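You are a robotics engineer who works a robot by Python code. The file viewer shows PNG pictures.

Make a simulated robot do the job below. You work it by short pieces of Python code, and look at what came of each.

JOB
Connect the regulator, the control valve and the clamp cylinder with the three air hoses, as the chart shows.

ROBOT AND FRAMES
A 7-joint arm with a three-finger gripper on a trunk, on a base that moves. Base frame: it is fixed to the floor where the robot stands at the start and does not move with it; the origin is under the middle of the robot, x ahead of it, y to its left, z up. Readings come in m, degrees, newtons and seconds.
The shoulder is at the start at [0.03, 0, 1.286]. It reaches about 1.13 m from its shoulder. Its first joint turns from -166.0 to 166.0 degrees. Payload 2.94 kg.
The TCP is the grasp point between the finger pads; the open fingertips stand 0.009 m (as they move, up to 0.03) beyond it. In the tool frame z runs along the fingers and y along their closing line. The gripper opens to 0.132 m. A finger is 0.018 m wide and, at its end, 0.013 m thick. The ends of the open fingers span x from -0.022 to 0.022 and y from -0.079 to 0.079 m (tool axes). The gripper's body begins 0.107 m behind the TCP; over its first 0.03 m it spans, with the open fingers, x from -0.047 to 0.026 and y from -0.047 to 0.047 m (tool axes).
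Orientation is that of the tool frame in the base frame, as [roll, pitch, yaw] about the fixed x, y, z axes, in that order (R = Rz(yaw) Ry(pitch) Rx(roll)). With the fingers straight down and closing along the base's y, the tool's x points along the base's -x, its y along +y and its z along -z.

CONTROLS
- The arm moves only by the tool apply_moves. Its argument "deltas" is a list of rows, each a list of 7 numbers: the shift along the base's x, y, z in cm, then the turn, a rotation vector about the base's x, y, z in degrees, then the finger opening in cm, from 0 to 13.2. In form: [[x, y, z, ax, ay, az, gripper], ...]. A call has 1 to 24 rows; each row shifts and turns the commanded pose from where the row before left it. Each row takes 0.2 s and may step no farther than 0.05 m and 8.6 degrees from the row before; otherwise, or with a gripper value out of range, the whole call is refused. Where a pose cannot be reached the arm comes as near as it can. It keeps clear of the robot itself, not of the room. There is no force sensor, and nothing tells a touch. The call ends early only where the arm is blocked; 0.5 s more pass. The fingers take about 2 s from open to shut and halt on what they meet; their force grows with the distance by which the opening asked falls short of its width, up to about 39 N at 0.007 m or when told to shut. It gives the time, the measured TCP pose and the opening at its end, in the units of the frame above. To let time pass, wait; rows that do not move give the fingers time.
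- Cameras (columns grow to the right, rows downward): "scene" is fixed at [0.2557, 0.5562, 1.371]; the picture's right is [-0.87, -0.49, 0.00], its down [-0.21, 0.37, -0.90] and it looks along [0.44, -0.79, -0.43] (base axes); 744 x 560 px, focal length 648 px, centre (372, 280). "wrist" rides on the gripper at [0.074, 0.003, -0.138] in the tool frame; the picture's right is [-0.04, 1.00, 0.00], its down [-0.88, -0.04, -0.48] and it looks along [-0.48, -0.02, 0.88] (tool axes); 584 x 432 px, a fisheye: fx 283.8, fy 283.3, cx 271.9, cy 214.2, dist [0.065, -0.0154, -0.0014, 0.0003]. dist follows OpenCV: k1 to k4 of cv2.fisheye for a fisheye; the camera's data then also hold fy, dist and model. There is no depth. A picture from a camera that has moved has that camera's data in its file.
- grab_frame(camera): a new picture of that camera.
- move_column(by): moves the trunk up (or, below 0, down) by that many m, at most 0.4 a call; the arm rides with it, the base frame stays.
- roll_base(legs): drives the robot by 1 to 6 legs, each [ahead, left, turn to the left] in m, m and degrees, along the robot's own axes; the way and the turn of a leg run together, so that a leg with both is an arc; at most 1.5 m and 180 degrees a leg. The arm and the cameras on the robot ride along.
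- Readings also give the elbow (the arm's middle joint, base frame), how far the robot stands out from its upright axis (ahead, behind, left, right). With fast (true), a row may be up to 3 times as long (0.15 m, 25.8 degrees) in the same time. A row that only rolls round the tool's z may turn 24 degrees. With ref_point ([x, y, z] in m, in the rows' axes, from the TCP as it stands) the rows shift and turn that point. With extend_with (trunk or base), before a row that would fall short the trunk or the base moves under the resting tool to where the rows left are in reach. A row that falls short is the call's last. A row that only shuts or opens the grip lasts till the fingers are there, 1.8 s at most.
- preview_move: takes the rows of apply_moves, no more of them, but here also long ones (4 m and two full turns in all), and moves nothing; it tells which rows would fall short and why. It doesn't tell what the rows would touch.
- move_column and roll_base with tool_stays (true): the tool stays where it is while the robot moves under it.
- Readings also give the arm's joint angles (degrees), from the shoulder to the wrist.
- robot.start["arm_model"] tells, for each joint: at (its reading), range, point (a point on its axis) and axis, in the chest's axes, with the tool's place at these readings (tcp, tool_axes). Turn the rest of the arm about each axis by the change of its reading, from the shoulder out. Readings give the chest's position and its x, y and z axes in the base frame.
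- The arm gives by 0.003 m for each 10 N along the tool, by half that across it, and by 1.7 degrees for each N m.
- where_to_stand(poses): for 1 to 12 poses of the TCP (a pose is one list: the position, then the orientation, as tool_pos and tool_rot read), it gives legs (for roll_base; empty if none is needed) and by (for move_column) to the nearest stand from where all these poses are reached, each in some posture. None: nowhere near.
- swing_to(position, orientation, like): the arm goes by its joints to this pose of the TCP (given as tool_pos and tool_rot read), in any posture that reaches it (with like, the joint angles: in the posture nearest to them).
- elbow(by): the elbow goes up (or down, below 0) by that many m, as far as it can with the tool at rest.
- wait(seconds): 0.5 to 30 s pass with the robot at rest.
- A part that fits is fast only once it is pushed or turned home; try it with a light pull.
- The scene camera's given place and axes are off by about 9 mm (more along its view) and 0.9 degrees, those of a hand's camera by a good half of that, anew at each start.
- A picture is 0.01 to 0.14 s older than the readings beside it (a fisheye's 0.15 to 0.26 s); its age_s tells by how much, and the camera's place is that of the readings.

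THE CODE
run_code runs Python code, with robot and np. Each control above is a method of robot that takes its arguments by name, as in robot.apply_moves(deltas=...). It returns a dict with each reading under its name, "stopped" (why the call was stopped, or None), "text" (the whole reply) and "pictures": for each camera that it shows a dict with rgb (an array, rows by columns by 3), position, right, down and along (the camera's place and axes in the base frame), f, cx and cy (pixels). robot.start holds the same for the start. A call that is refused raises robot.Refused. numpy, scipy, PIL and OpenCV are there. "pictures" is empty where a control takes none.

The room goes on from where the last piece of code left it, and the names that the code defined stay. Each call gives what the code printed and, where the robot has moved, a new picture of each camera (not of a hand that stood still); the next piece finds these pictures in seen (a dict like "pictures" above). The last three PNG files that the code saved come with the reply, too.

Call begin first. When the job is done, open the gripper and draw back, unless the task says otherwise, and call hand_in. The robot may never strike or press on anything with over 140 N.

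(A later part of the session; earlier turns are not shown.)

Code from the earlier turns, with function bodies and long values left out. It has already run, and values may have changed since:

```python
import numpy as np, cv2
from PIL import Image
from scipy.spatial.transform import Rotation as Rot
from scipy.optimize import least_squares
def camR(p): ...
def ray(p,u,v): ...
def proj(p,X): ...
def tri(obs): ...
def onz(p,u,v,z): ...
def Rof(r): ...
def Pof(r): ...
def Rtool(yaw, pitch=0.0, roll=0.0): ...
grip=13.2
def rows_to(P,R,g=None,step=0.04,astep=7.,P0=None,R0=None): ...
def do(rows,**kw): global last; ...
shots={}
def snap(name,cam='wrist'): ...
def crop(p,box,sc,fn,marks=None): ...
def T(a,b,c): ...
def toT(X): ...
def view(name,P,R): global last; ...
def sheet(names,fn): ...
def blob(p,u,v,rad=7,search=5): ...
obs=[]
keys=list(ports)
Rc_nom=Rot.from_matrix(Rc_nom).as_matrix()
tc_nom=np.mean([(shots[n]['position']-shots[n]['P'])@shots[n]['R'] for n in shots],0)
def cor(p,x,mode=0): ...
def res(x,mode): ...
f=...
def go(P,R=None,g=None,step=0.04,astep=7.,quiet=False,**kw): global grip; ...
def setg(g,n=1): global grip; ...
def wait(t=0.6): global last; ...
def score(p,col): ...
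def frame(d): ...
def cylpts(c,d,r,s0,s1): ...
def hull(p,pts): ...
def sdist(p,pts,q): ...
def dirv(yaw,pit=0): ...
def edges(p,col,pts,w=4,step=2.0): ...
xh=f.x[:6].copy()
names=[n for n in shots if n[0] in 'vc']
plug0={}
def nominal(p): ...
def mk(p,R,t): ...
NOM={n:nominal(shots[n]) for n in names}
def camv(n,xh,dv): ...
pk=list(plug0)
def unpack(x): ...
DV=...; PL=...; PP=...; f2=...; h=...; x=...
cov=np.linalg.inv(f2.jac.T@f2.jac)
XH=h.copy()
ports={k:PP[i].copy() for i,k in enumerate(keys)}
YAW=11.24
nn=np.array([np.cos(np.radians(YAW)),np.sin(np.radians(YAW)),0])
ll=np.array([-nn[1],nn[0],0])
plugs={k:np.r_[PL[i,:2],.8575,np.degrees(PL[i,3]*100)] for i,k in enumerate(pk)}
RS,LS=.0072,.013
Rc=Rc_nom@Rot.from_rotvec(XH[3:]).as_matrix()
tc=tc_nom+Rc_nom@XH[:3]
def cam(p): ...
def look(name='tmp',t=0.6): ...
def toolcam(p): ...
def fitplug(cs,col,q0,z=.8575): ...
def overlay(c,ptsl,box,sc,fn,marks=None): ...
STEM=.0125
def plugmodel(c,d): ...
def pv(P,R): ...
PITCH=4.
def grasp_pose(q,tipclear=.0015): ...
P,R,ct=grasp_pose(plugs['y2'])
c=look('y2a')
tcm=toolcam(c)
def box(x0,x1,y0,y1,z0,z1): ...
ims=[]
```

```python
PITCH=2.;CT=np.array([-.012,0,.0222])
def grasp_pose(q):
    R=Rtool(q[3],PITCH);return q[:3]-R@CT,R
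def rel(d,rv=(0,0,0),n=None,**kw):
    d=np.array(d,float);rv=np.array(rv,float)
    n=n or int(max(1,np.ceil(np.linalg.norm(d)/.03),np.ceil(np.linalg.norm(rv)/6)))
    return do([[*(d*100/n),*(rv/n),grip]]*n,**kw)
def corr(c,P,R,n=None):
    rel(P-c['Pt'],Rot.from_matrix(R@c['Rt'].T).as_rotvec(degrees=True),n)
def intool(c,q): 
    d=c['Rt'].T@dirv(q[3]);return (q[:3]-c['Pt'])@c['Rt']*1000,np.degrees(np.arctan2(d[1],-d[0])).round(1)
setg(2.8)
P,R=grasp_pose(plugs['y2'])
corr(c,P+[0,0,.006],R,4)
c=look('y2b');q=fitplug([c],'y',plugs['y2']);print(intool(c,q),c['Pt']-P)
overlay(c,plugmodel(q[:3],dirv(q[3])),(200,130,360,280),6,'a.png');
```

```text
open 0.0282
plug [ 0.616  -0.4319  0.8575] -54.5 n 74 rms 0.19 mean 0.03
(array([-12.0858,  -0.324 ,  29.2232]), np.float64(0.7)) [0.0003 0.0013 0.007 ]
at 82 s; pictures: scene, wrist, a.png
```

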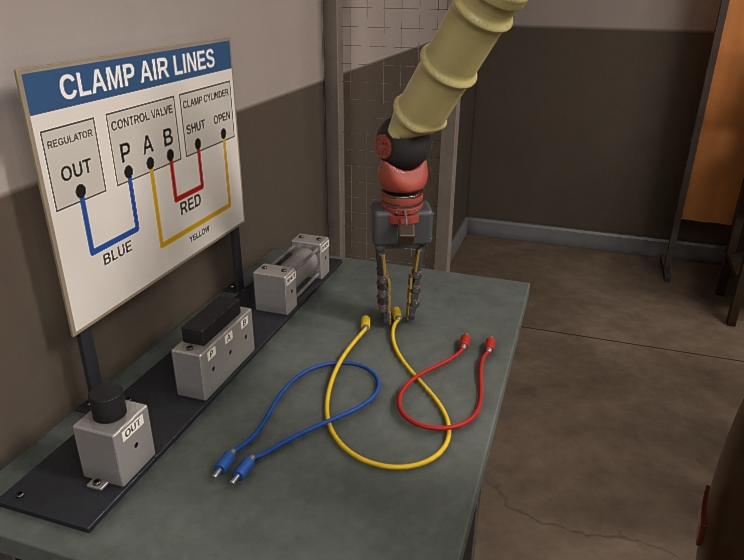

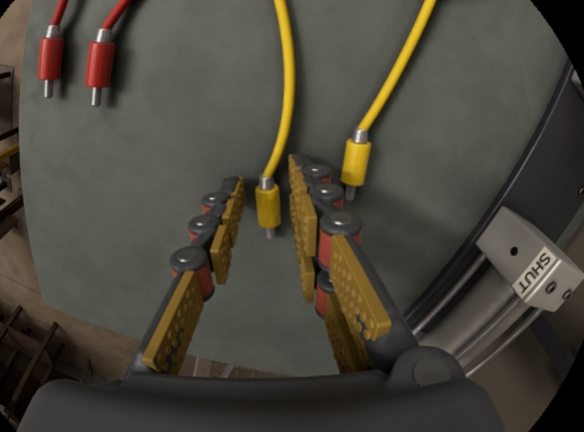

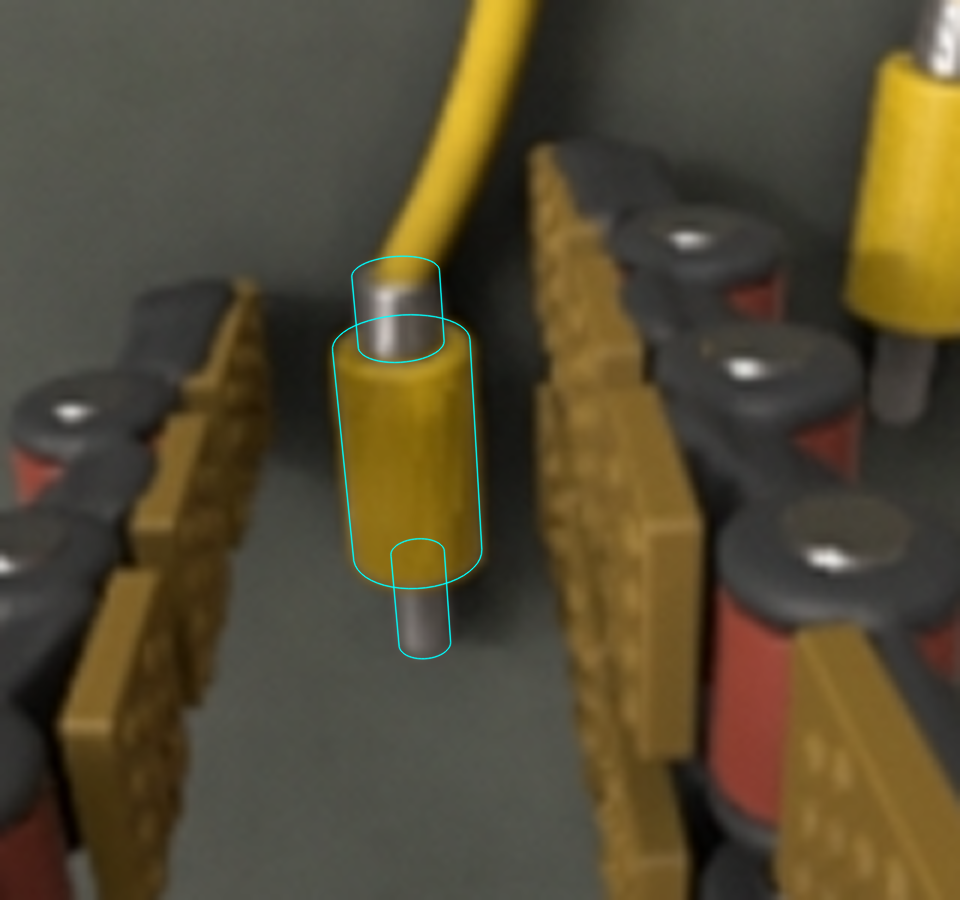

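```python
plugs['y2']=q;P,R=grasp_pose(q);corr(c,P,R,2)
c=look('y2c');q=fitplug([c],'y',q);print(intool(c,q),c['Pt']-P)
a=overlay(c,plugmodel(q[:3],dirv(q[3])),(220,140,330,270),6,None)
setg(1.7);setg(0)
c=look('y2d');print(c['Pt']-P)
b=overlay(c,plugmodel(q[:3],dirv(q[3])),(220,140,330,270),6,None)
Image.fromarray(np.hstack([a,b])).save('a.png')
```

```text
plug [ 0.6165 -0.4315  0.8575] -54.8 n 75 rms 0.2 mean 0.01
(array([-11.2767,  -0.0656,  23.2997]), np.float64(-0.2)) [ 0.0007 -0.0001  0.0011]
open 0.0172
open 0.0144
[ 0.0001 -0.0016 -0.0003]
at 86 s; pictures: scene, wrist, a.png
```

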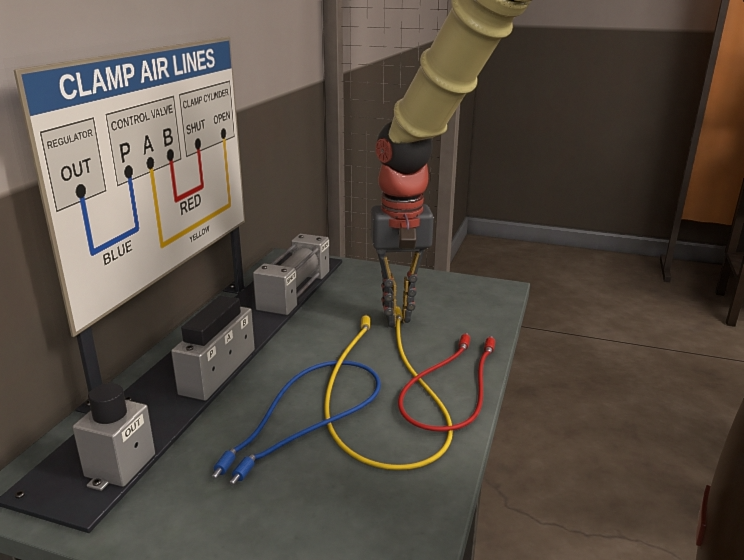

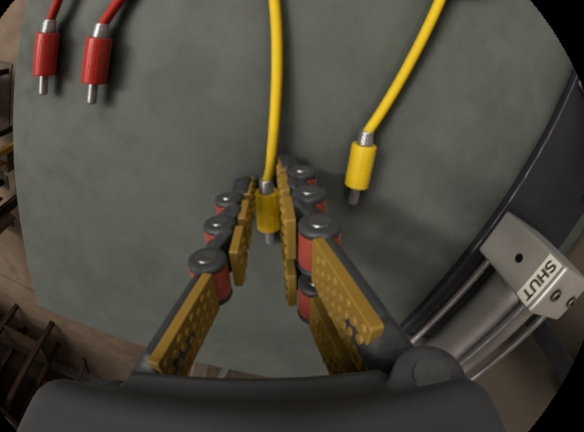

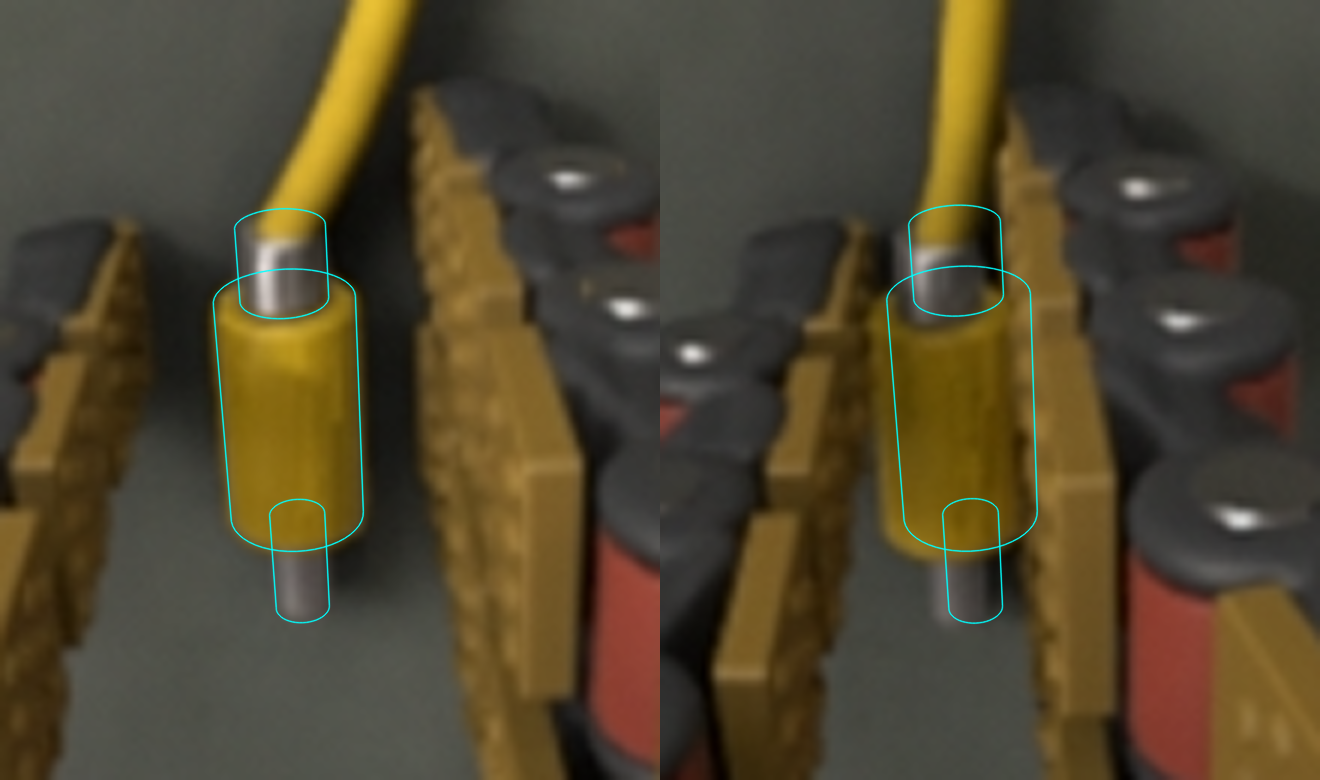

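```python
def portpose(k,gap,ct=CT,dt=None):
    R=Rtool(YAW,PITCH)
    return ports[k]-nn*(gap+LS+STEM)-R@ct,R
rel([0,0,.045],n=4)
P,R=portpose('OPEN',.02)
pv(P+[0,0,.008],R)
go(P+[0,0,.008],R,step=.015,astep=6)
c=look('y2e');corr(c,P,R,2)
c=look('y2f');print(toT(c['Pt']-P))
d=c['Rt']@Rtool(0,PITCH).T@np.array([1,0,0.])
overlay(c,plugmodel(c['Pt']+c['Rt']@CT,d),(210,150,340,290),6,'a.png',[proj(c,ports['OPEN'])]);
```

```text
would fall short: row 7 (row 7: the arm is stretched; short by 0.005 m and 1.0 degrees; the last pose is in reach with the trunk moved by -0.05 m; with extend_with the robot looks for a place from which the rows are in reach)
at T [ 0.7277 -0.5324  0.9251] err mm [-0.5  2.2  0.3] rot err [ 0.   0.3 -1.9] open 0.0144 t 89.9
[-0.0003  0.0002 -0.0014]
at 92 s; pictures: scene, wrist, a.png
```

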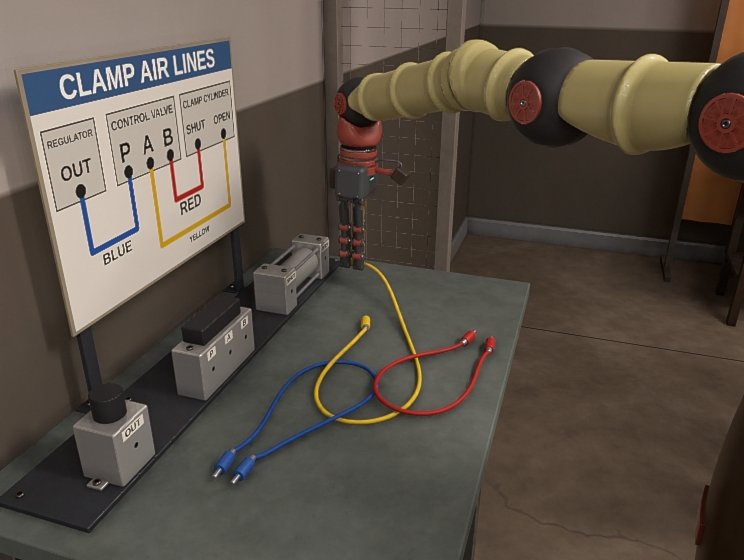

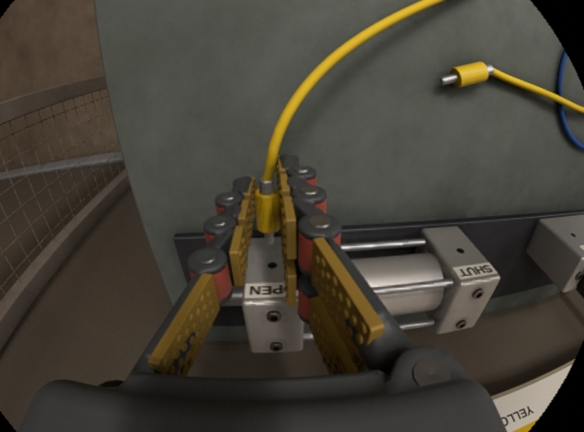

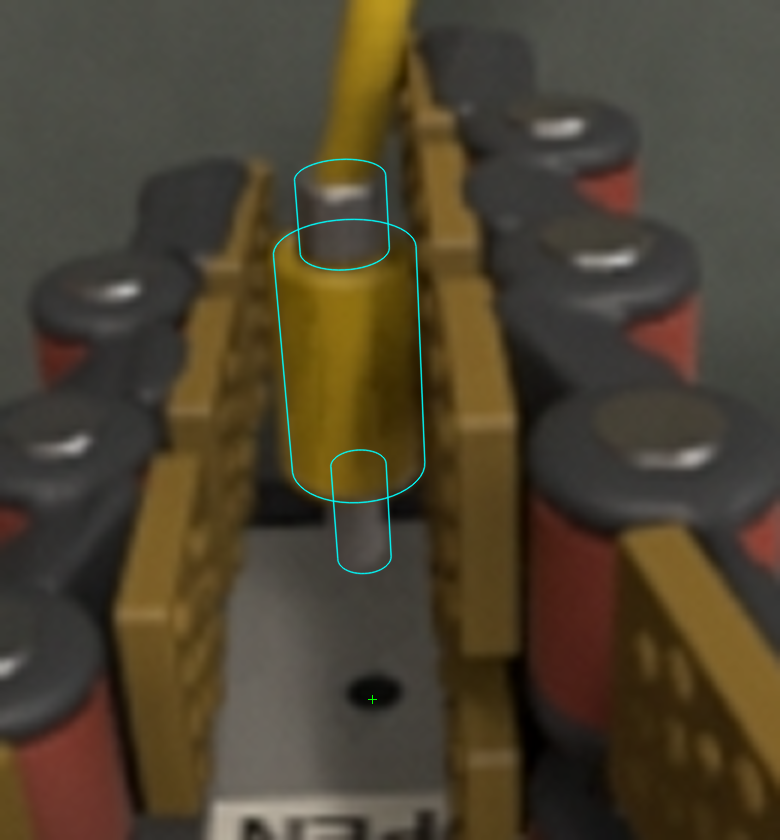

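```python
rel(-nn*.02,n=2)
mv=nn*.04-ll*.17;print(mv)
last=robot.roll_base(legs=[[float(mv[0]),float(mv[1]),0]],tool_stays=True);print(last['text'])
c=look('y2g');print(toT(c['Pt']-P))
for k in ports:
    uv=proj(c,ports[k]);b=blob(c,*uv,rad=7)
    if b is not None: print(k,b[:2]-uv)
```

```text
[ 0.0724 -0.1589  0.    ]
t: 98.1
tool_pos: [0.7931, -0.3791, 0.919]
tool_rot: [-179.9, 2.3, -168.4]
opening: 0.0144
joint angles: [18.5, 56.5, 4.5, 77.4, 1.8, 39.3, -31.3]
elbow: [0.4853, -0.2861, 1.4715]
trunk travel left (down, up): [-0.34, 0.2]
robot x, y, heading: [0.068, -0.1582, 0.4]
stands out: [0.772, 0.291, 0.27, 0.282]
chest position: [0.0818, -0.1585, 1.276]
chest axes: [[1.0, 0.0027, -0.0063], [-0.0027, 1.0, 0.001], [0.0063, -0.001, 1.0]]
[-0.0245  0.0073  0.0016]
B [ 0.4486 -0.2747]
SHUT [ 0.4516 -0.463 ]
at 99 s; pictures: scene, wrist
```

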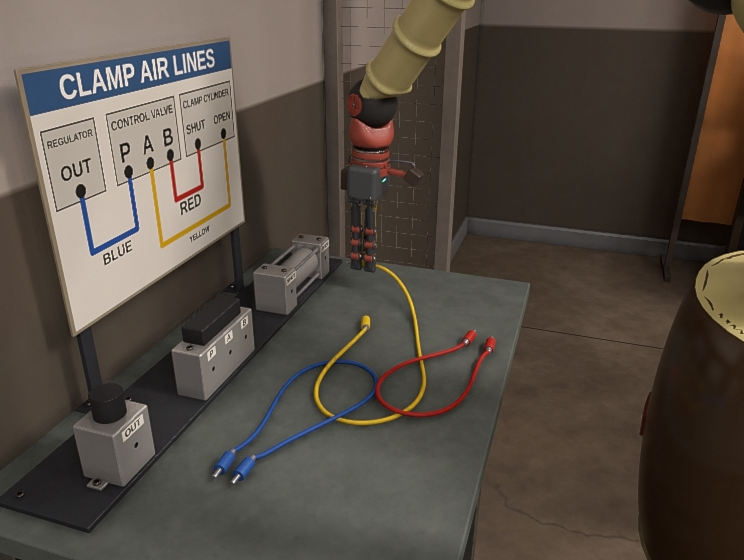

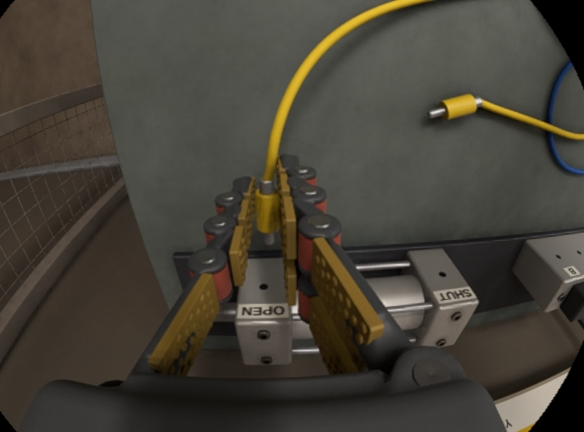

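```python
def loc(c,use=None,verbose=True):
    ob=[]
    for k in (use or ports):
        uv=proj(c,ports[k]);dist=np.linalg.norm(ports[k]-c['position'])
        b=blob(c,*uv,rad=7 if dist<.24 else 6,search=4)
        if b is not None and np.linalg.norm(b[:2]-uv)<3.5: ob.append((k,b[:2]))
    def cc(x): return mk(c,camR(c)@Rot.from_rotvec(x[3:]).as_matrix(),c['position']+x[:3])
    ff=least_squares(lambda x:np.concatenate([(proj(cc(x),ports[k])-uv)/.12 for k,uv in ob]+[x[:3]/.0007,x[3:]/np.radians(.07)]),np.zeros(6),x_scale=.001)
    q=cc(ff.x);q['Rt']=camR(q)@Rc.T;q['Pt']=q['position']-q['Rt']@tc
    if verbose: print('loc',[k for k,_ in ob],np.round(toT(ff.x[:3])*1000,1),np.round(ff.fun[:2*len(ob)]*.12,2))
    return q
def dtool(yaw=0,pit=0):
    # plug axis in tool frame; pit>0: tip up, relative to nominal
    a=np.radians(PITCH-pit);y=np.radians(yaw)
    return np.array([-np.cos(a)*np.cos(y),np.sin(y),np.sin(a)*np.cos(y)])
def enh(p,gain=2.):
    q=dict(p);q['rgb']=np.clip(p['rgb']*gain,0,255).astype(np.uint8);return q
B=(248,170,290,254)
ims=[]
for n in ('y2d','y2f','y2g'):
    t=enh(toolcam(shots[n]));ims.append(crop(t,B,10,None))
ims.append(overlay(t,plugmodel(CT+[0,-.0006,0],dtool()),B,10,None))
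Image.fromarray(np.hstack(ims)).save('a.png')
```

```text
at 99 s; pictures: a.png
```

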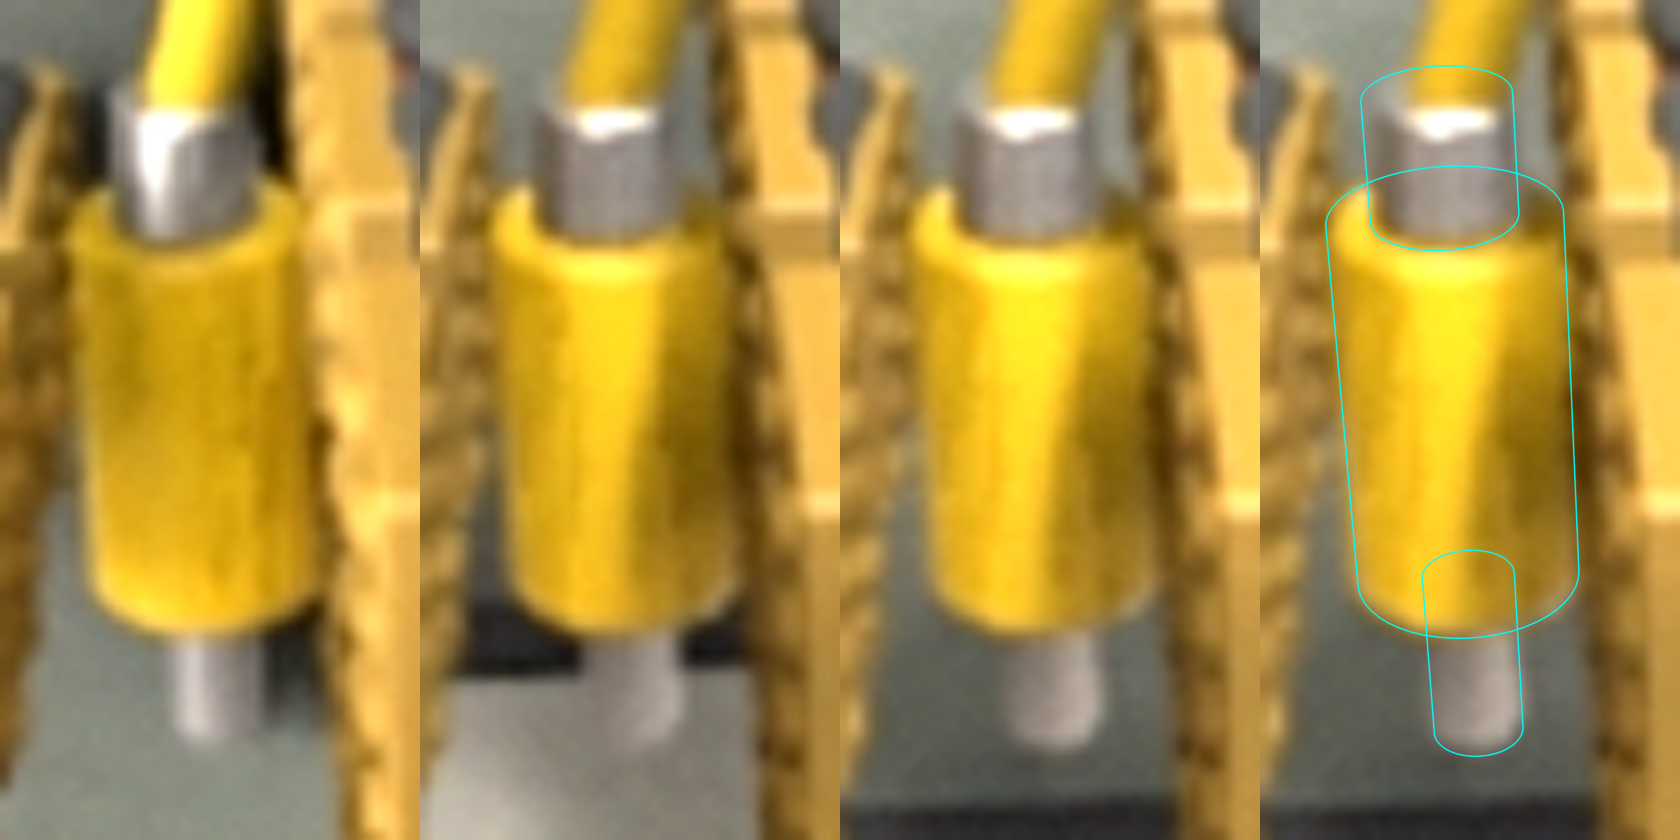

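```python
ct=CT+[0,-.0006,0];dt=dtool()
def tiperr(c,k):
    tip=c['Pt']+c['Rt']@(ct+dt*(LS+STEM));d=c['Rt']@dt
    e=toT(tip-ports[k]);dd=toT(d)
    print('tip-port mm (n,l,z)',np.round(e*1000,1),'axis yaw,pitch',np.round(np.degrees(dd[1:]),1),'roll',np.round(np.degrees(c['Rt'][2,1]),1),'open',last['opening'])
    return e,d
def servo(k,gap,n=3,tol=.0003,rot=True):
    for i in range(n+1):
        c=loc(look('s'));e,d=tiperr(c,k)
        rv=np.cross(d,nn)
        if (np.abs(e[1:]).max()<tol and abs(e[0]+gap)<.001 and (not rot or np.linalg.norm(rv)<.01)) or i==n: break
        if not rot or np.linalg.norm(rv)<.005: rv=rv*0
        lever=c['Rt']@(ct+dt*(LS+STEM))
        rel(T(-gap-e[0],-e[1],-e[2])-np.cross(rv,lever),np.degrees(rv),n=3)
    return c
def show(c,k,fn='a.png',B=(240,165,300,290),sc=7):
    t=enh(c,1.7)
    a=crop(t,B,sc,None);b=overlay(t,plugmodel(c['Pt']+c['Rt']@ct,c['Rt']@dt)+[cylpts(ports[k],nn,.0034,0,1e-5)],B,sc,None)
    im=np.hstack([a,b])
    if fn: Image.fromarray(im).save(fn)
    return im
c=servo('OPEN',.012,2)
c=servo('OPEN',.006,3);show(c,'OPEN');print(last['text'])
```

```text
loc ['B', 'SHUT'] [0.5 0.  0.1] [-0.04 -0.05  0.02  0.05]
tip-port mm (n,l,z) [-43.9   6.9   1.9] axis yaw,pitch [0.4 0.3] roll -0.2 open 0.0144
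loc ['SHUT', 'OPEN'] [-0.6 -0.3 -0.2] [ 0.01  0.03 -0.01 -0.03]
tip-port mm (n,l,z) [-10.7  -1.6  -1. ] axis yaw,pitch [-0.1  0. ] roll -0.0 open 0.0144
loc ['SHUT', 'OPEN'] [ 0.4 -0.7 -0. ] [-0.01  0.04 -0.01 -0.03]
tip-port mm (n,l,z) [-11.4   0.   -0.3] axis yaw,pitch [-0.1  0. ] roll 0.0 open 0.0144
loc ['SHUT', 'OPEN'] [ 0.4 -0.8  0. ] [-0.01  0.04 -0.01 -0.03]
tip-port mm (n,l,z) [-11.4  -0.   -0.4] axis yaw,pitch [-0.1  0. ] roll 0.0 open 0.0144
loc ['SHUT'] [ 0.3 -0.4 -0.1] [-0.01  0.01]
tip-port mm (n,l,z) [-6.5  0.4 -0.8] axis yaw,pitch [-0.1  0. ] roll -0.0 open 0.0144
loc ['SHUT', 'OPEN'] [ 0.3 -0.7  0.9] [ 0.02  0.01 -0.03  0.01]
tip-port mm (n,l,z) [-6.2 -0.1  0.3] axis yaw,pitch [-0.1  0. ] roll 0.0 open 0.0144
loc ['SHUT'] [ 1.2 -0.3  0.7] [-0.01  0.03]
tip-port mm (n,l,z) [-5.9  0.2  0.7] axis yaw,pitch [-0.1  0.1] roll -0.0 open 0.0144
t: 108.1
tool_pos: [0.8312, -0.378, 0.9174]
tool_rot: [-180.0, 2.0, -168.7]
opening: 0.0144
joint angles: [17.4, 61.7, 2.2, 69.3, 1.5, 44.6, -29.5]
elbow: [0.4997, -0.2814, 1.4424]
trunk travel left (down, up): [-0.34, 0.2]
robot x, y, heading: [0.068, -0.1581, 0.4]
stands out: [0.811, 0.291, 0.27, 0.28]
chest position: [0.0815, -0.1594, 1.275]
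chest axes: [[1.0, 0.0027, -0.0067], [-0.0027, 1.0, 0.001], [0.0067, -0.001, 1.0]]
at 108 s; pictures: scene, wrist, a.png
```

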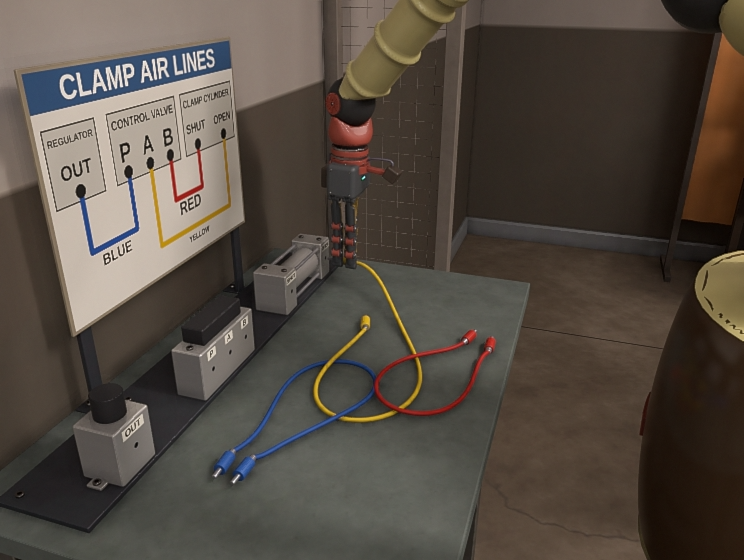

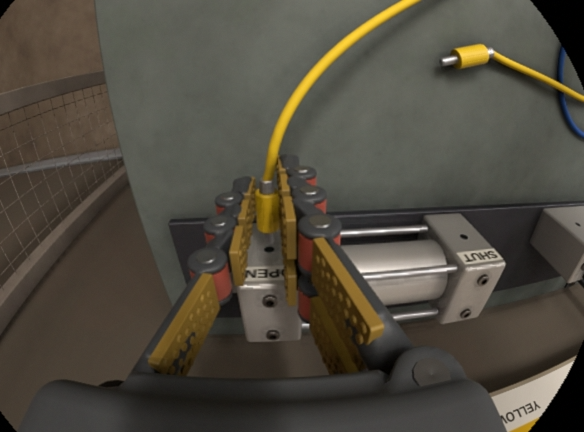

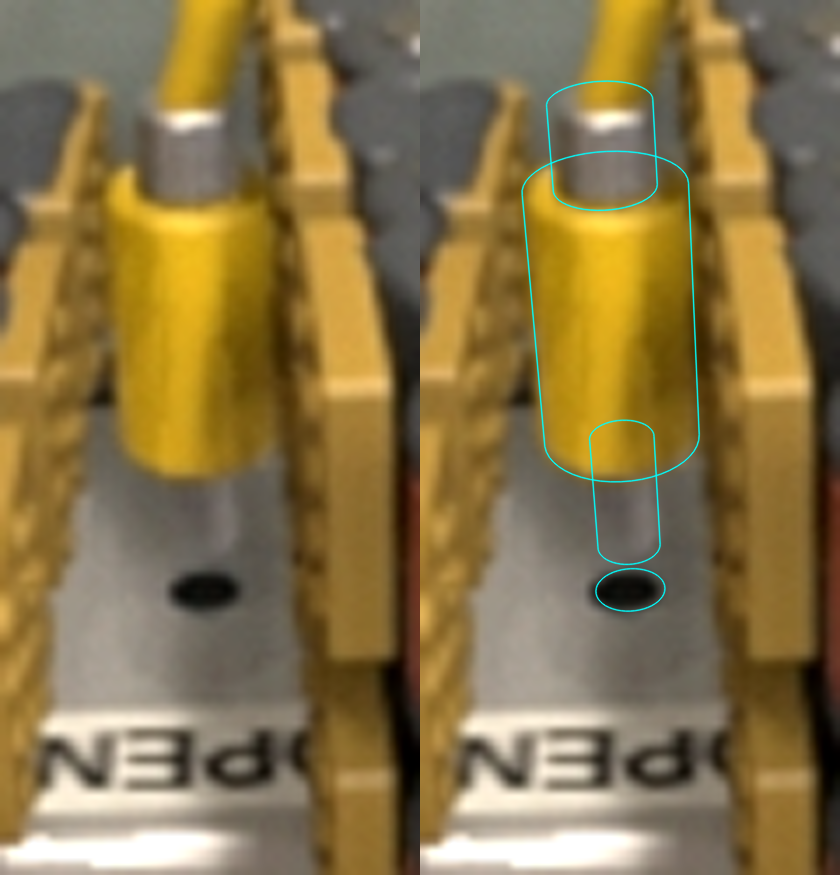

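```python
from scipy.ndimage import label as cclabel, binary_dilation
def blob(p,u,v,rad=7,search=4):
    g=p['rgb'].astype(float).mean(2);gs=cv2.GaussianBlur(g,(0,0),1.0)
    u0,v0=int(round(u)),int(round(v));m=rad+search+3
    if not(m<u0<g.shape[1]-m and m<v0<g.shape[0]-m): return None
    w=gs[v0-search:v0+search+1,u0-search:u0+search+1]
    j,i=np.unravel_index(w.argmin(),w.shape);u0+=i-search;v0+=j-search
    r=rad+2;w=g[v0-r:v0+r+1,u0-r:u0+r+1];yy,xx=np.mgrid[-r:r+1,-r:r+1]
    bg=np.median(w);mn=gs[v0,u0]
    if mn>0.55*bg: return None
    L,_=cclabel(w<(bg+mn)/2)
    if L[r,r]==0: return None
    M=L==L[r,r]
    if M[0].any() or M[-1].any() or M[:,0].any() or M[:,-1].any() or M.sum()<6: return None
    D=binary_dilation(M,iterations=2);ring=binary_dilation(D,iterations=1)&~D
    col=p['rgb'][v0-r:v0+r+1,u0-r:u0+r+1].astype(float)[ring]
    if np.percentile(np.ptp(col,axis=1)/(col.max(1)+1),80)>0.35: return None
    bg=np.median(w[ring]);wt=np.clip((bg-w)/(bg-w[M].min())-.25,0,.5)*D
    return np.array([u0+(wt*xx).sum()/wt.sum(),v0+(wt*yy).sum()/wt.sum(),wt.sum()/.5])
c=servo('OPEN',.006,2,tol=.00025)
ims=[show(c,'OPEN',None)]
for i in range(2):
    rel(nn*.004,n=3);c=loc(look('s'));tiperr(c,'OPEN');ims.append(show(c,'OPEN',None))
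Image.fromarray(np.hstack([ims[0][:,420:],ims[1][:,:420],ims[2]])).save('a.png')
```

```text
loc ['SHUT', 'OPEN'] [1.4 0.  0.3] [-0.02  0.06  0.02 -0.03]
tip-port mm (n,l,z) [-5.7  0.5  0.3] axis yaw,pitch [-0.1  0.1] roll -0.0 open 0.0144
loc ['SHUT', 'OPEN'] [ 0.1 -0.1 -0.2] [-0.    0.03  0.   -0.03]
tip-port mm (n,l,z) [-6.  -0.5  0. ] axis yaw,pitch [-0.1  0. ] roll 0.0 open 0.0144
loc ['SHUT', 'OPEN'] [ 0.1 -0.1 -0.2] [-0.01  0.03  0.   -0.03]
tip-port mm (n,l,z) [-6.  -0.4 -0. ] axis yaw,pitch [-0.1  0. ] roll 0.0 open 0.0144
loc ['SHUT', 'OPEN'] [-0.3 -0.6 -0.3] [ 0.01  0.11 -0.02 -0.11]
tip-port mm (n,l,z) [-2.6 -0.  -0.4] axis yaw,pitch [-0.1  0. ] roll 0.1 open 0.0144
loc ['SHUT'] [ 0.4 -0.3  0. ] [-0.01  0.01]
tip-port mm (n,l,z) [1.4 0.2 0.1] axis yaw,pitch [-0.1  0.1] roll 0.1 open 0.015
at 114 s; pictures: scene, wrist, a.png
```

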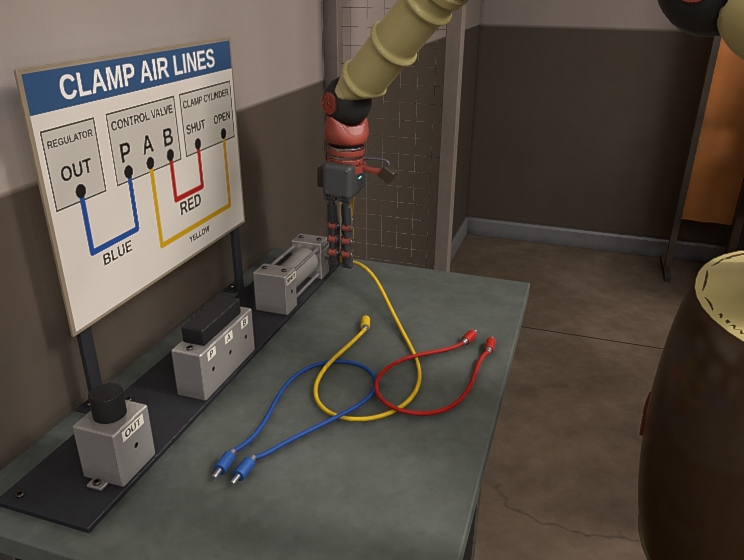

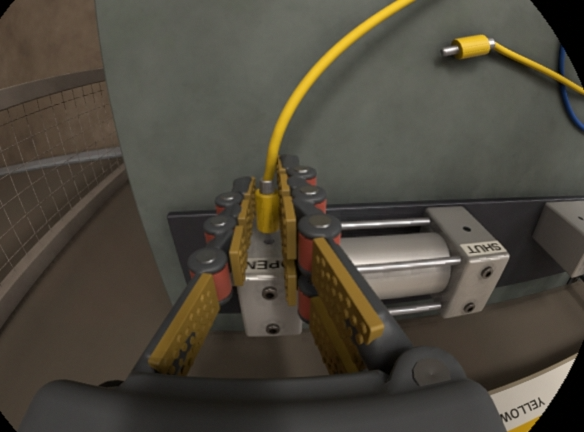

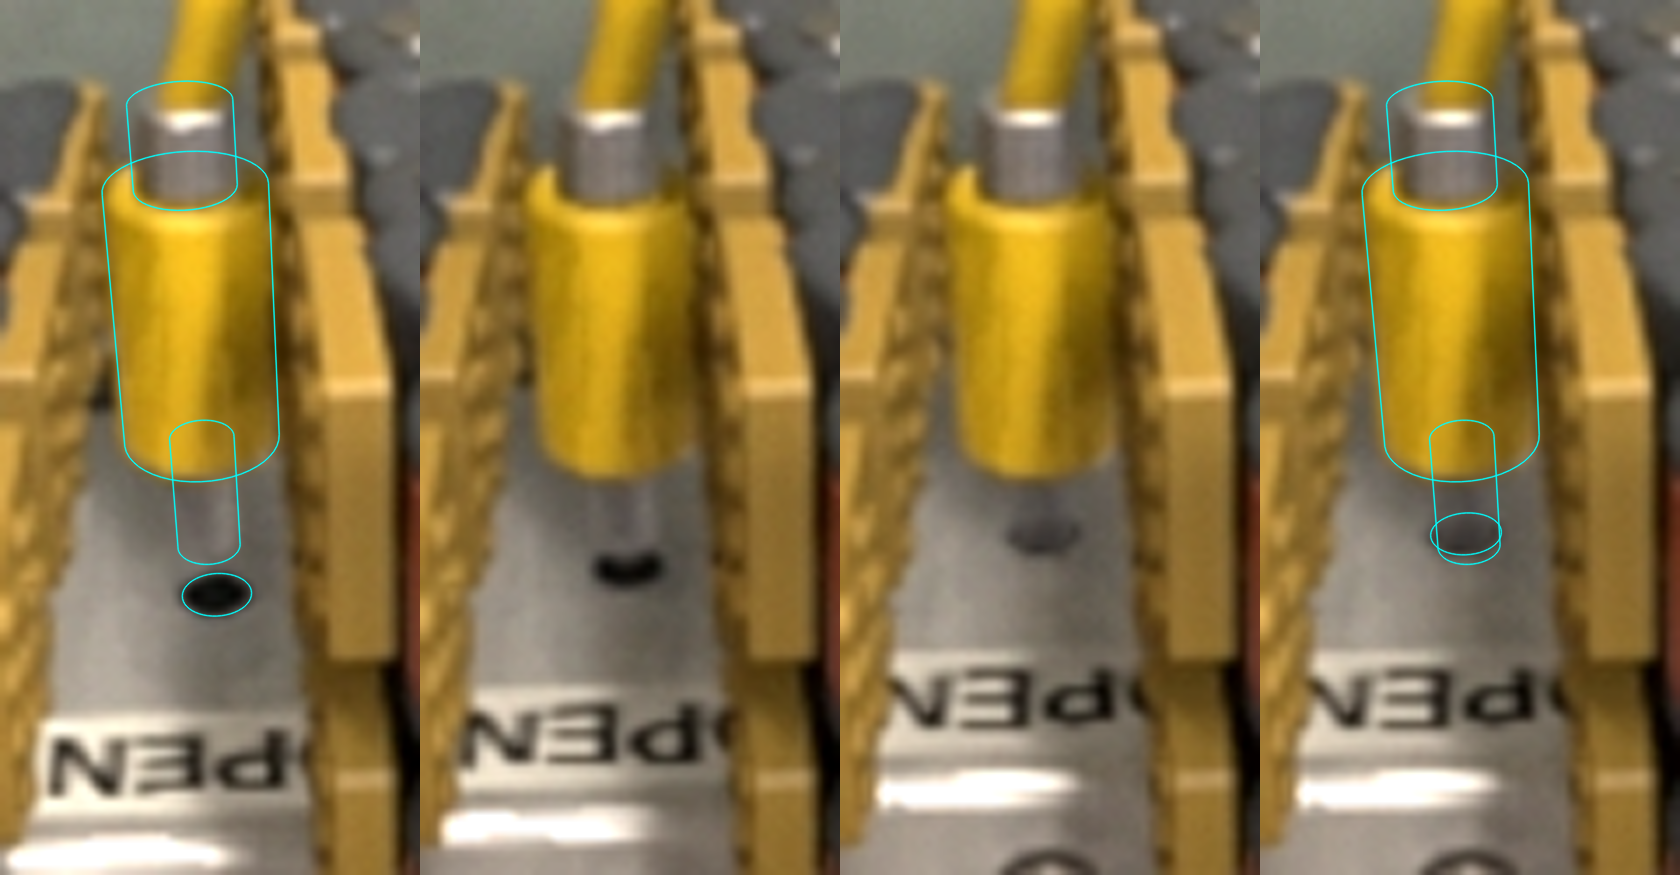

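```python
ims=[]
for i in range(3):
    rel(nn*.003,n=3);c=loc(look('s'),use=['SHUT','B']);tiperr(c,'OPEN');ims.append(show(c,'OPEN',None))
Image.fromarray(np.hstack([ims[0][:,:420],ims[1][:,:420],ims[2]])).save('a.png')
```

```text
loc ['SHUT'] [ 0.3 -0.3 -0. ] [-0.01  0.01]
tip-port mm (n,l,z) [ 4.3  0.9 -0.4] axis yaw,pitch [-0.1  0. ] roll -0.0 open 0.015
loc ['SHUT'] [-0.  0. -0.] [ 0. -0.]
tip-port mm (n,l,z) [6.5 0.2 0.1] axis yaw,pitch [-0.1  0. ] roll 0.1 open 0.015
loc ['SHUT'] [ 0.4 -0.3 -0.1] [-0.01  0.01]
tip-port mm (n,l,z) [ 7.7  0.7 -0.2] axis yaw,pitch [-0.3 -0.3] roll 0.0 open 0.015
at 119 s; pictures: scene, wrist, a.png
```

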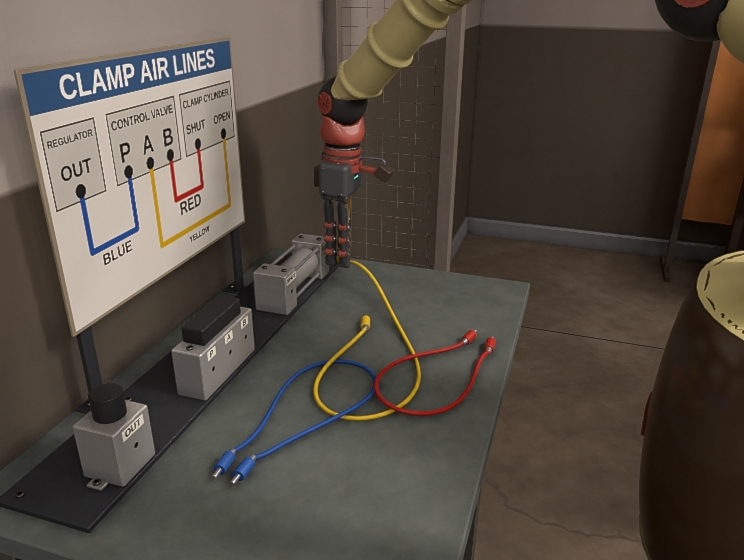

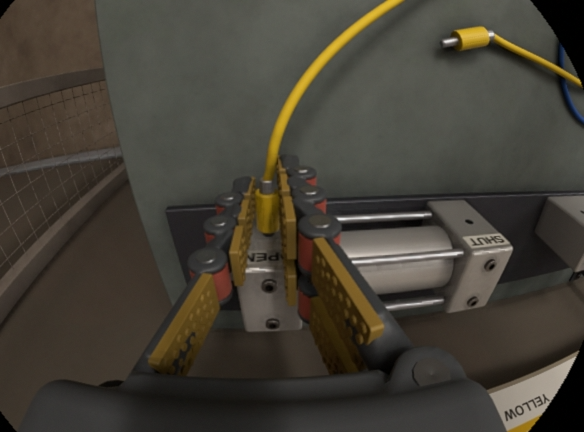

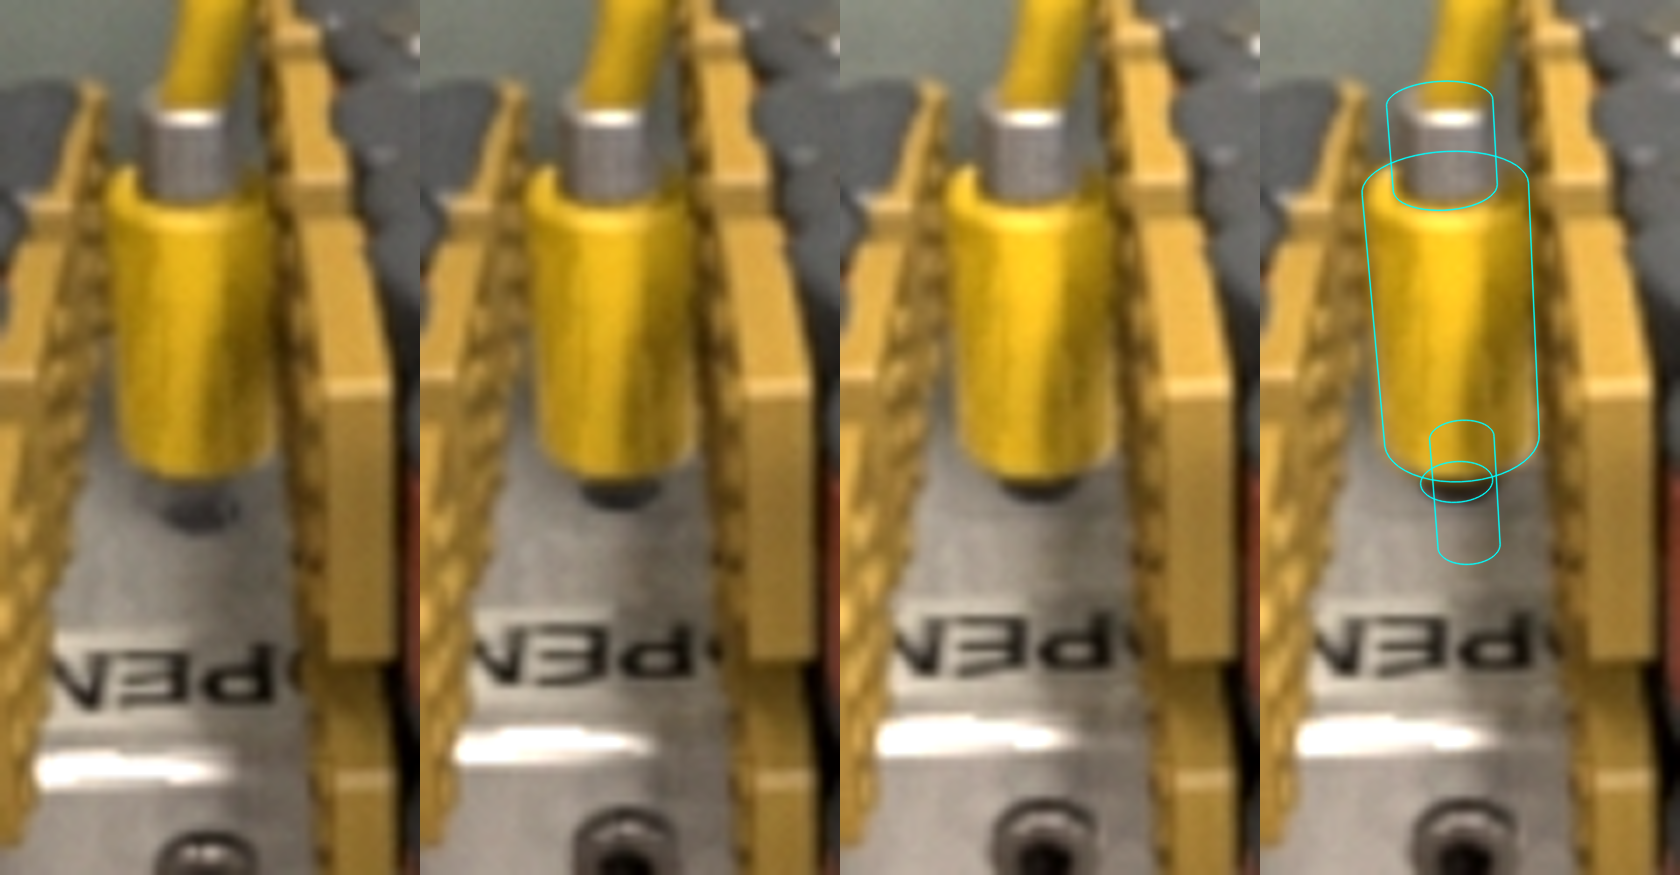

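```python
ims=[]
for i in range(3):
    rel(nn*.002,n=3);c=loc(look('s'),use=['SHUT','B']);tiperr(c,'OPEN');ims.append(show(c,'OPEN',None))
Image.fromarray(np.hstack([ims[0][:,:420],ims[1][:,:420],ims[2]])).save('a.png')
```

```text
loc ['SHUT'] [ 0.4 -0.4 -0.1] [-0.01  0.01]
tip-port mm (n,l,z) [ 8.5  0.5 -0. ] axis yaw,pitch [-0.2 -0.4] roll 0.2 open 0.015
loc ['SHUT'] [-0.1 -0.4 -0.4] [-0.01 -0.01]
tip-port mm (n,l,z) [12.4  0.5 -0.2] axis yaw,pitch [-0.1 -0.4] roll 0.2 open 0.015
loc ['SHUT'] [ 0.6 -0.5 -0.1] [-0.01  0.01]
tip-port mm (n,l,z) [12.8  0.4 -0.1] axis yaw,pitch [-0.1 -0.3] roll 0.1 open 0.015
at 123 s; pictures: scene, wrist, a.png
```

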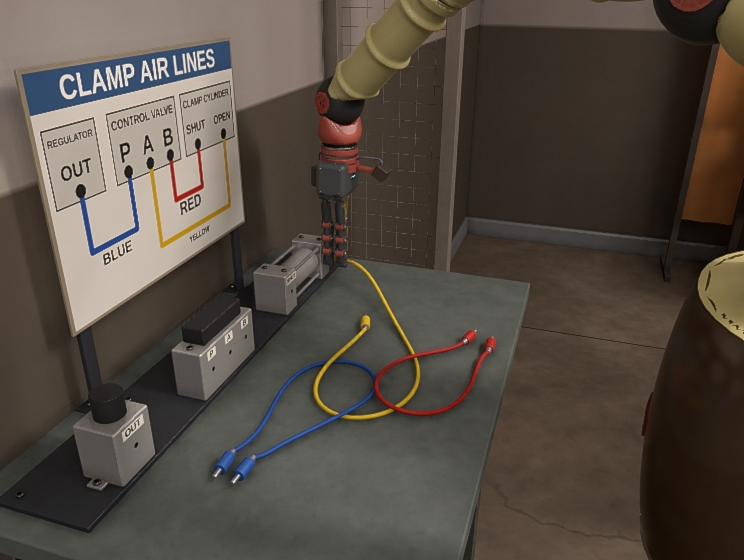

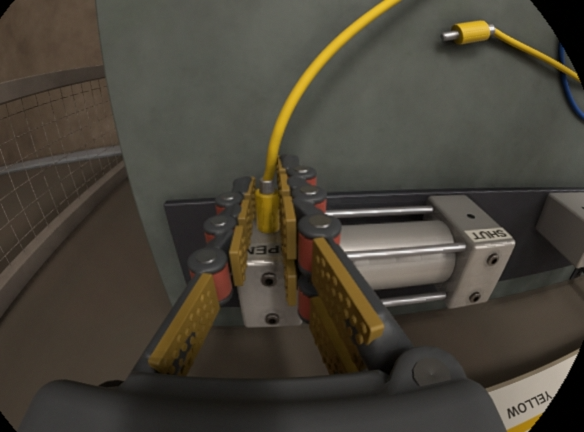

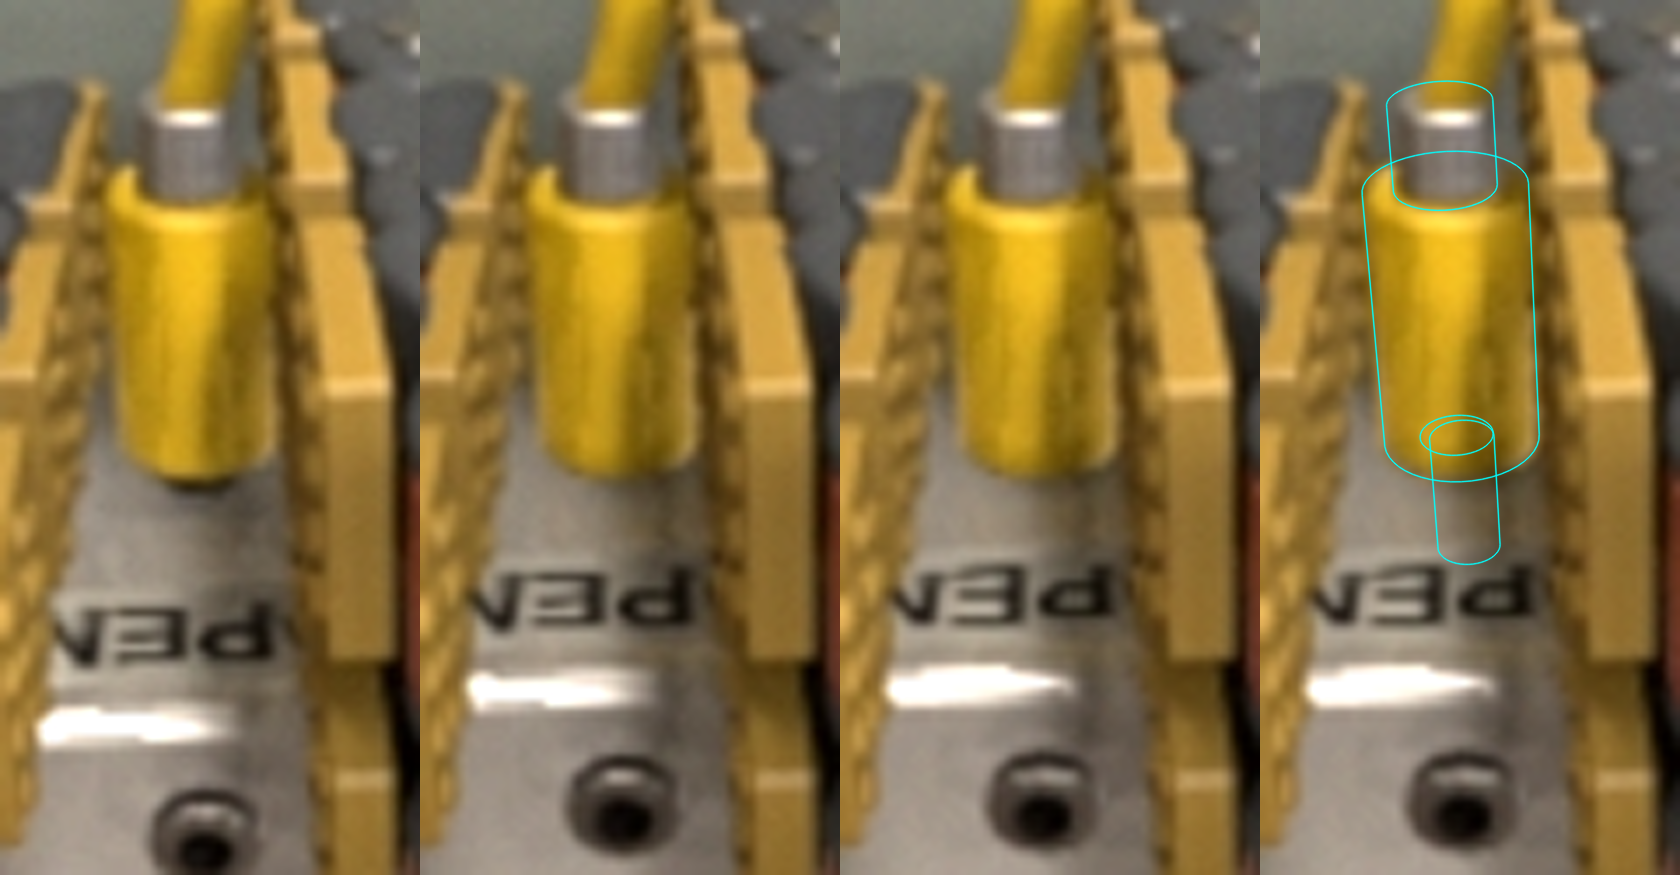

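```python
ims=[]
for d in (.002,-.0055,-.002):
    rel(nn*d,n=3);c=loc(look('s'),use=['SHUT','B']);tiperr(c,'OPEN');ims.append(show(c,'OPEN',None))
Image.fromarray(np.hstack([ims[0][:,:420],ims[1][:,:420],ims[2]])).save('a.png')
```

```text
loc ['SHUT'] [ 0.1 -0.   0. ] [-0.  0.]
tip-port mm (n,l,z) [13.2  0.5 -0.4] axis yaw,pitch [ 0.1 -0.6] roll 0.3 open 0.015
loc ['SHUT'] [0.1 0.  0.1] [0. 0.]
tip-port mm (n,l,z) [13.1  0.6 -0.5] axis yaw,pitch [ 0.  -0.2] roll 0.1 open 0.015
loc ['SHUT'] [ 0.5 -0.2  0.1] [-0.01  0.01]
tip-port mm (n,l,z) [12.8  0.6 -0.4] axis yaw,pitch [-0.1  0.2] roll -0.0 open 0.0144
at 128 s; pictures: scene, wrist, a.png
```

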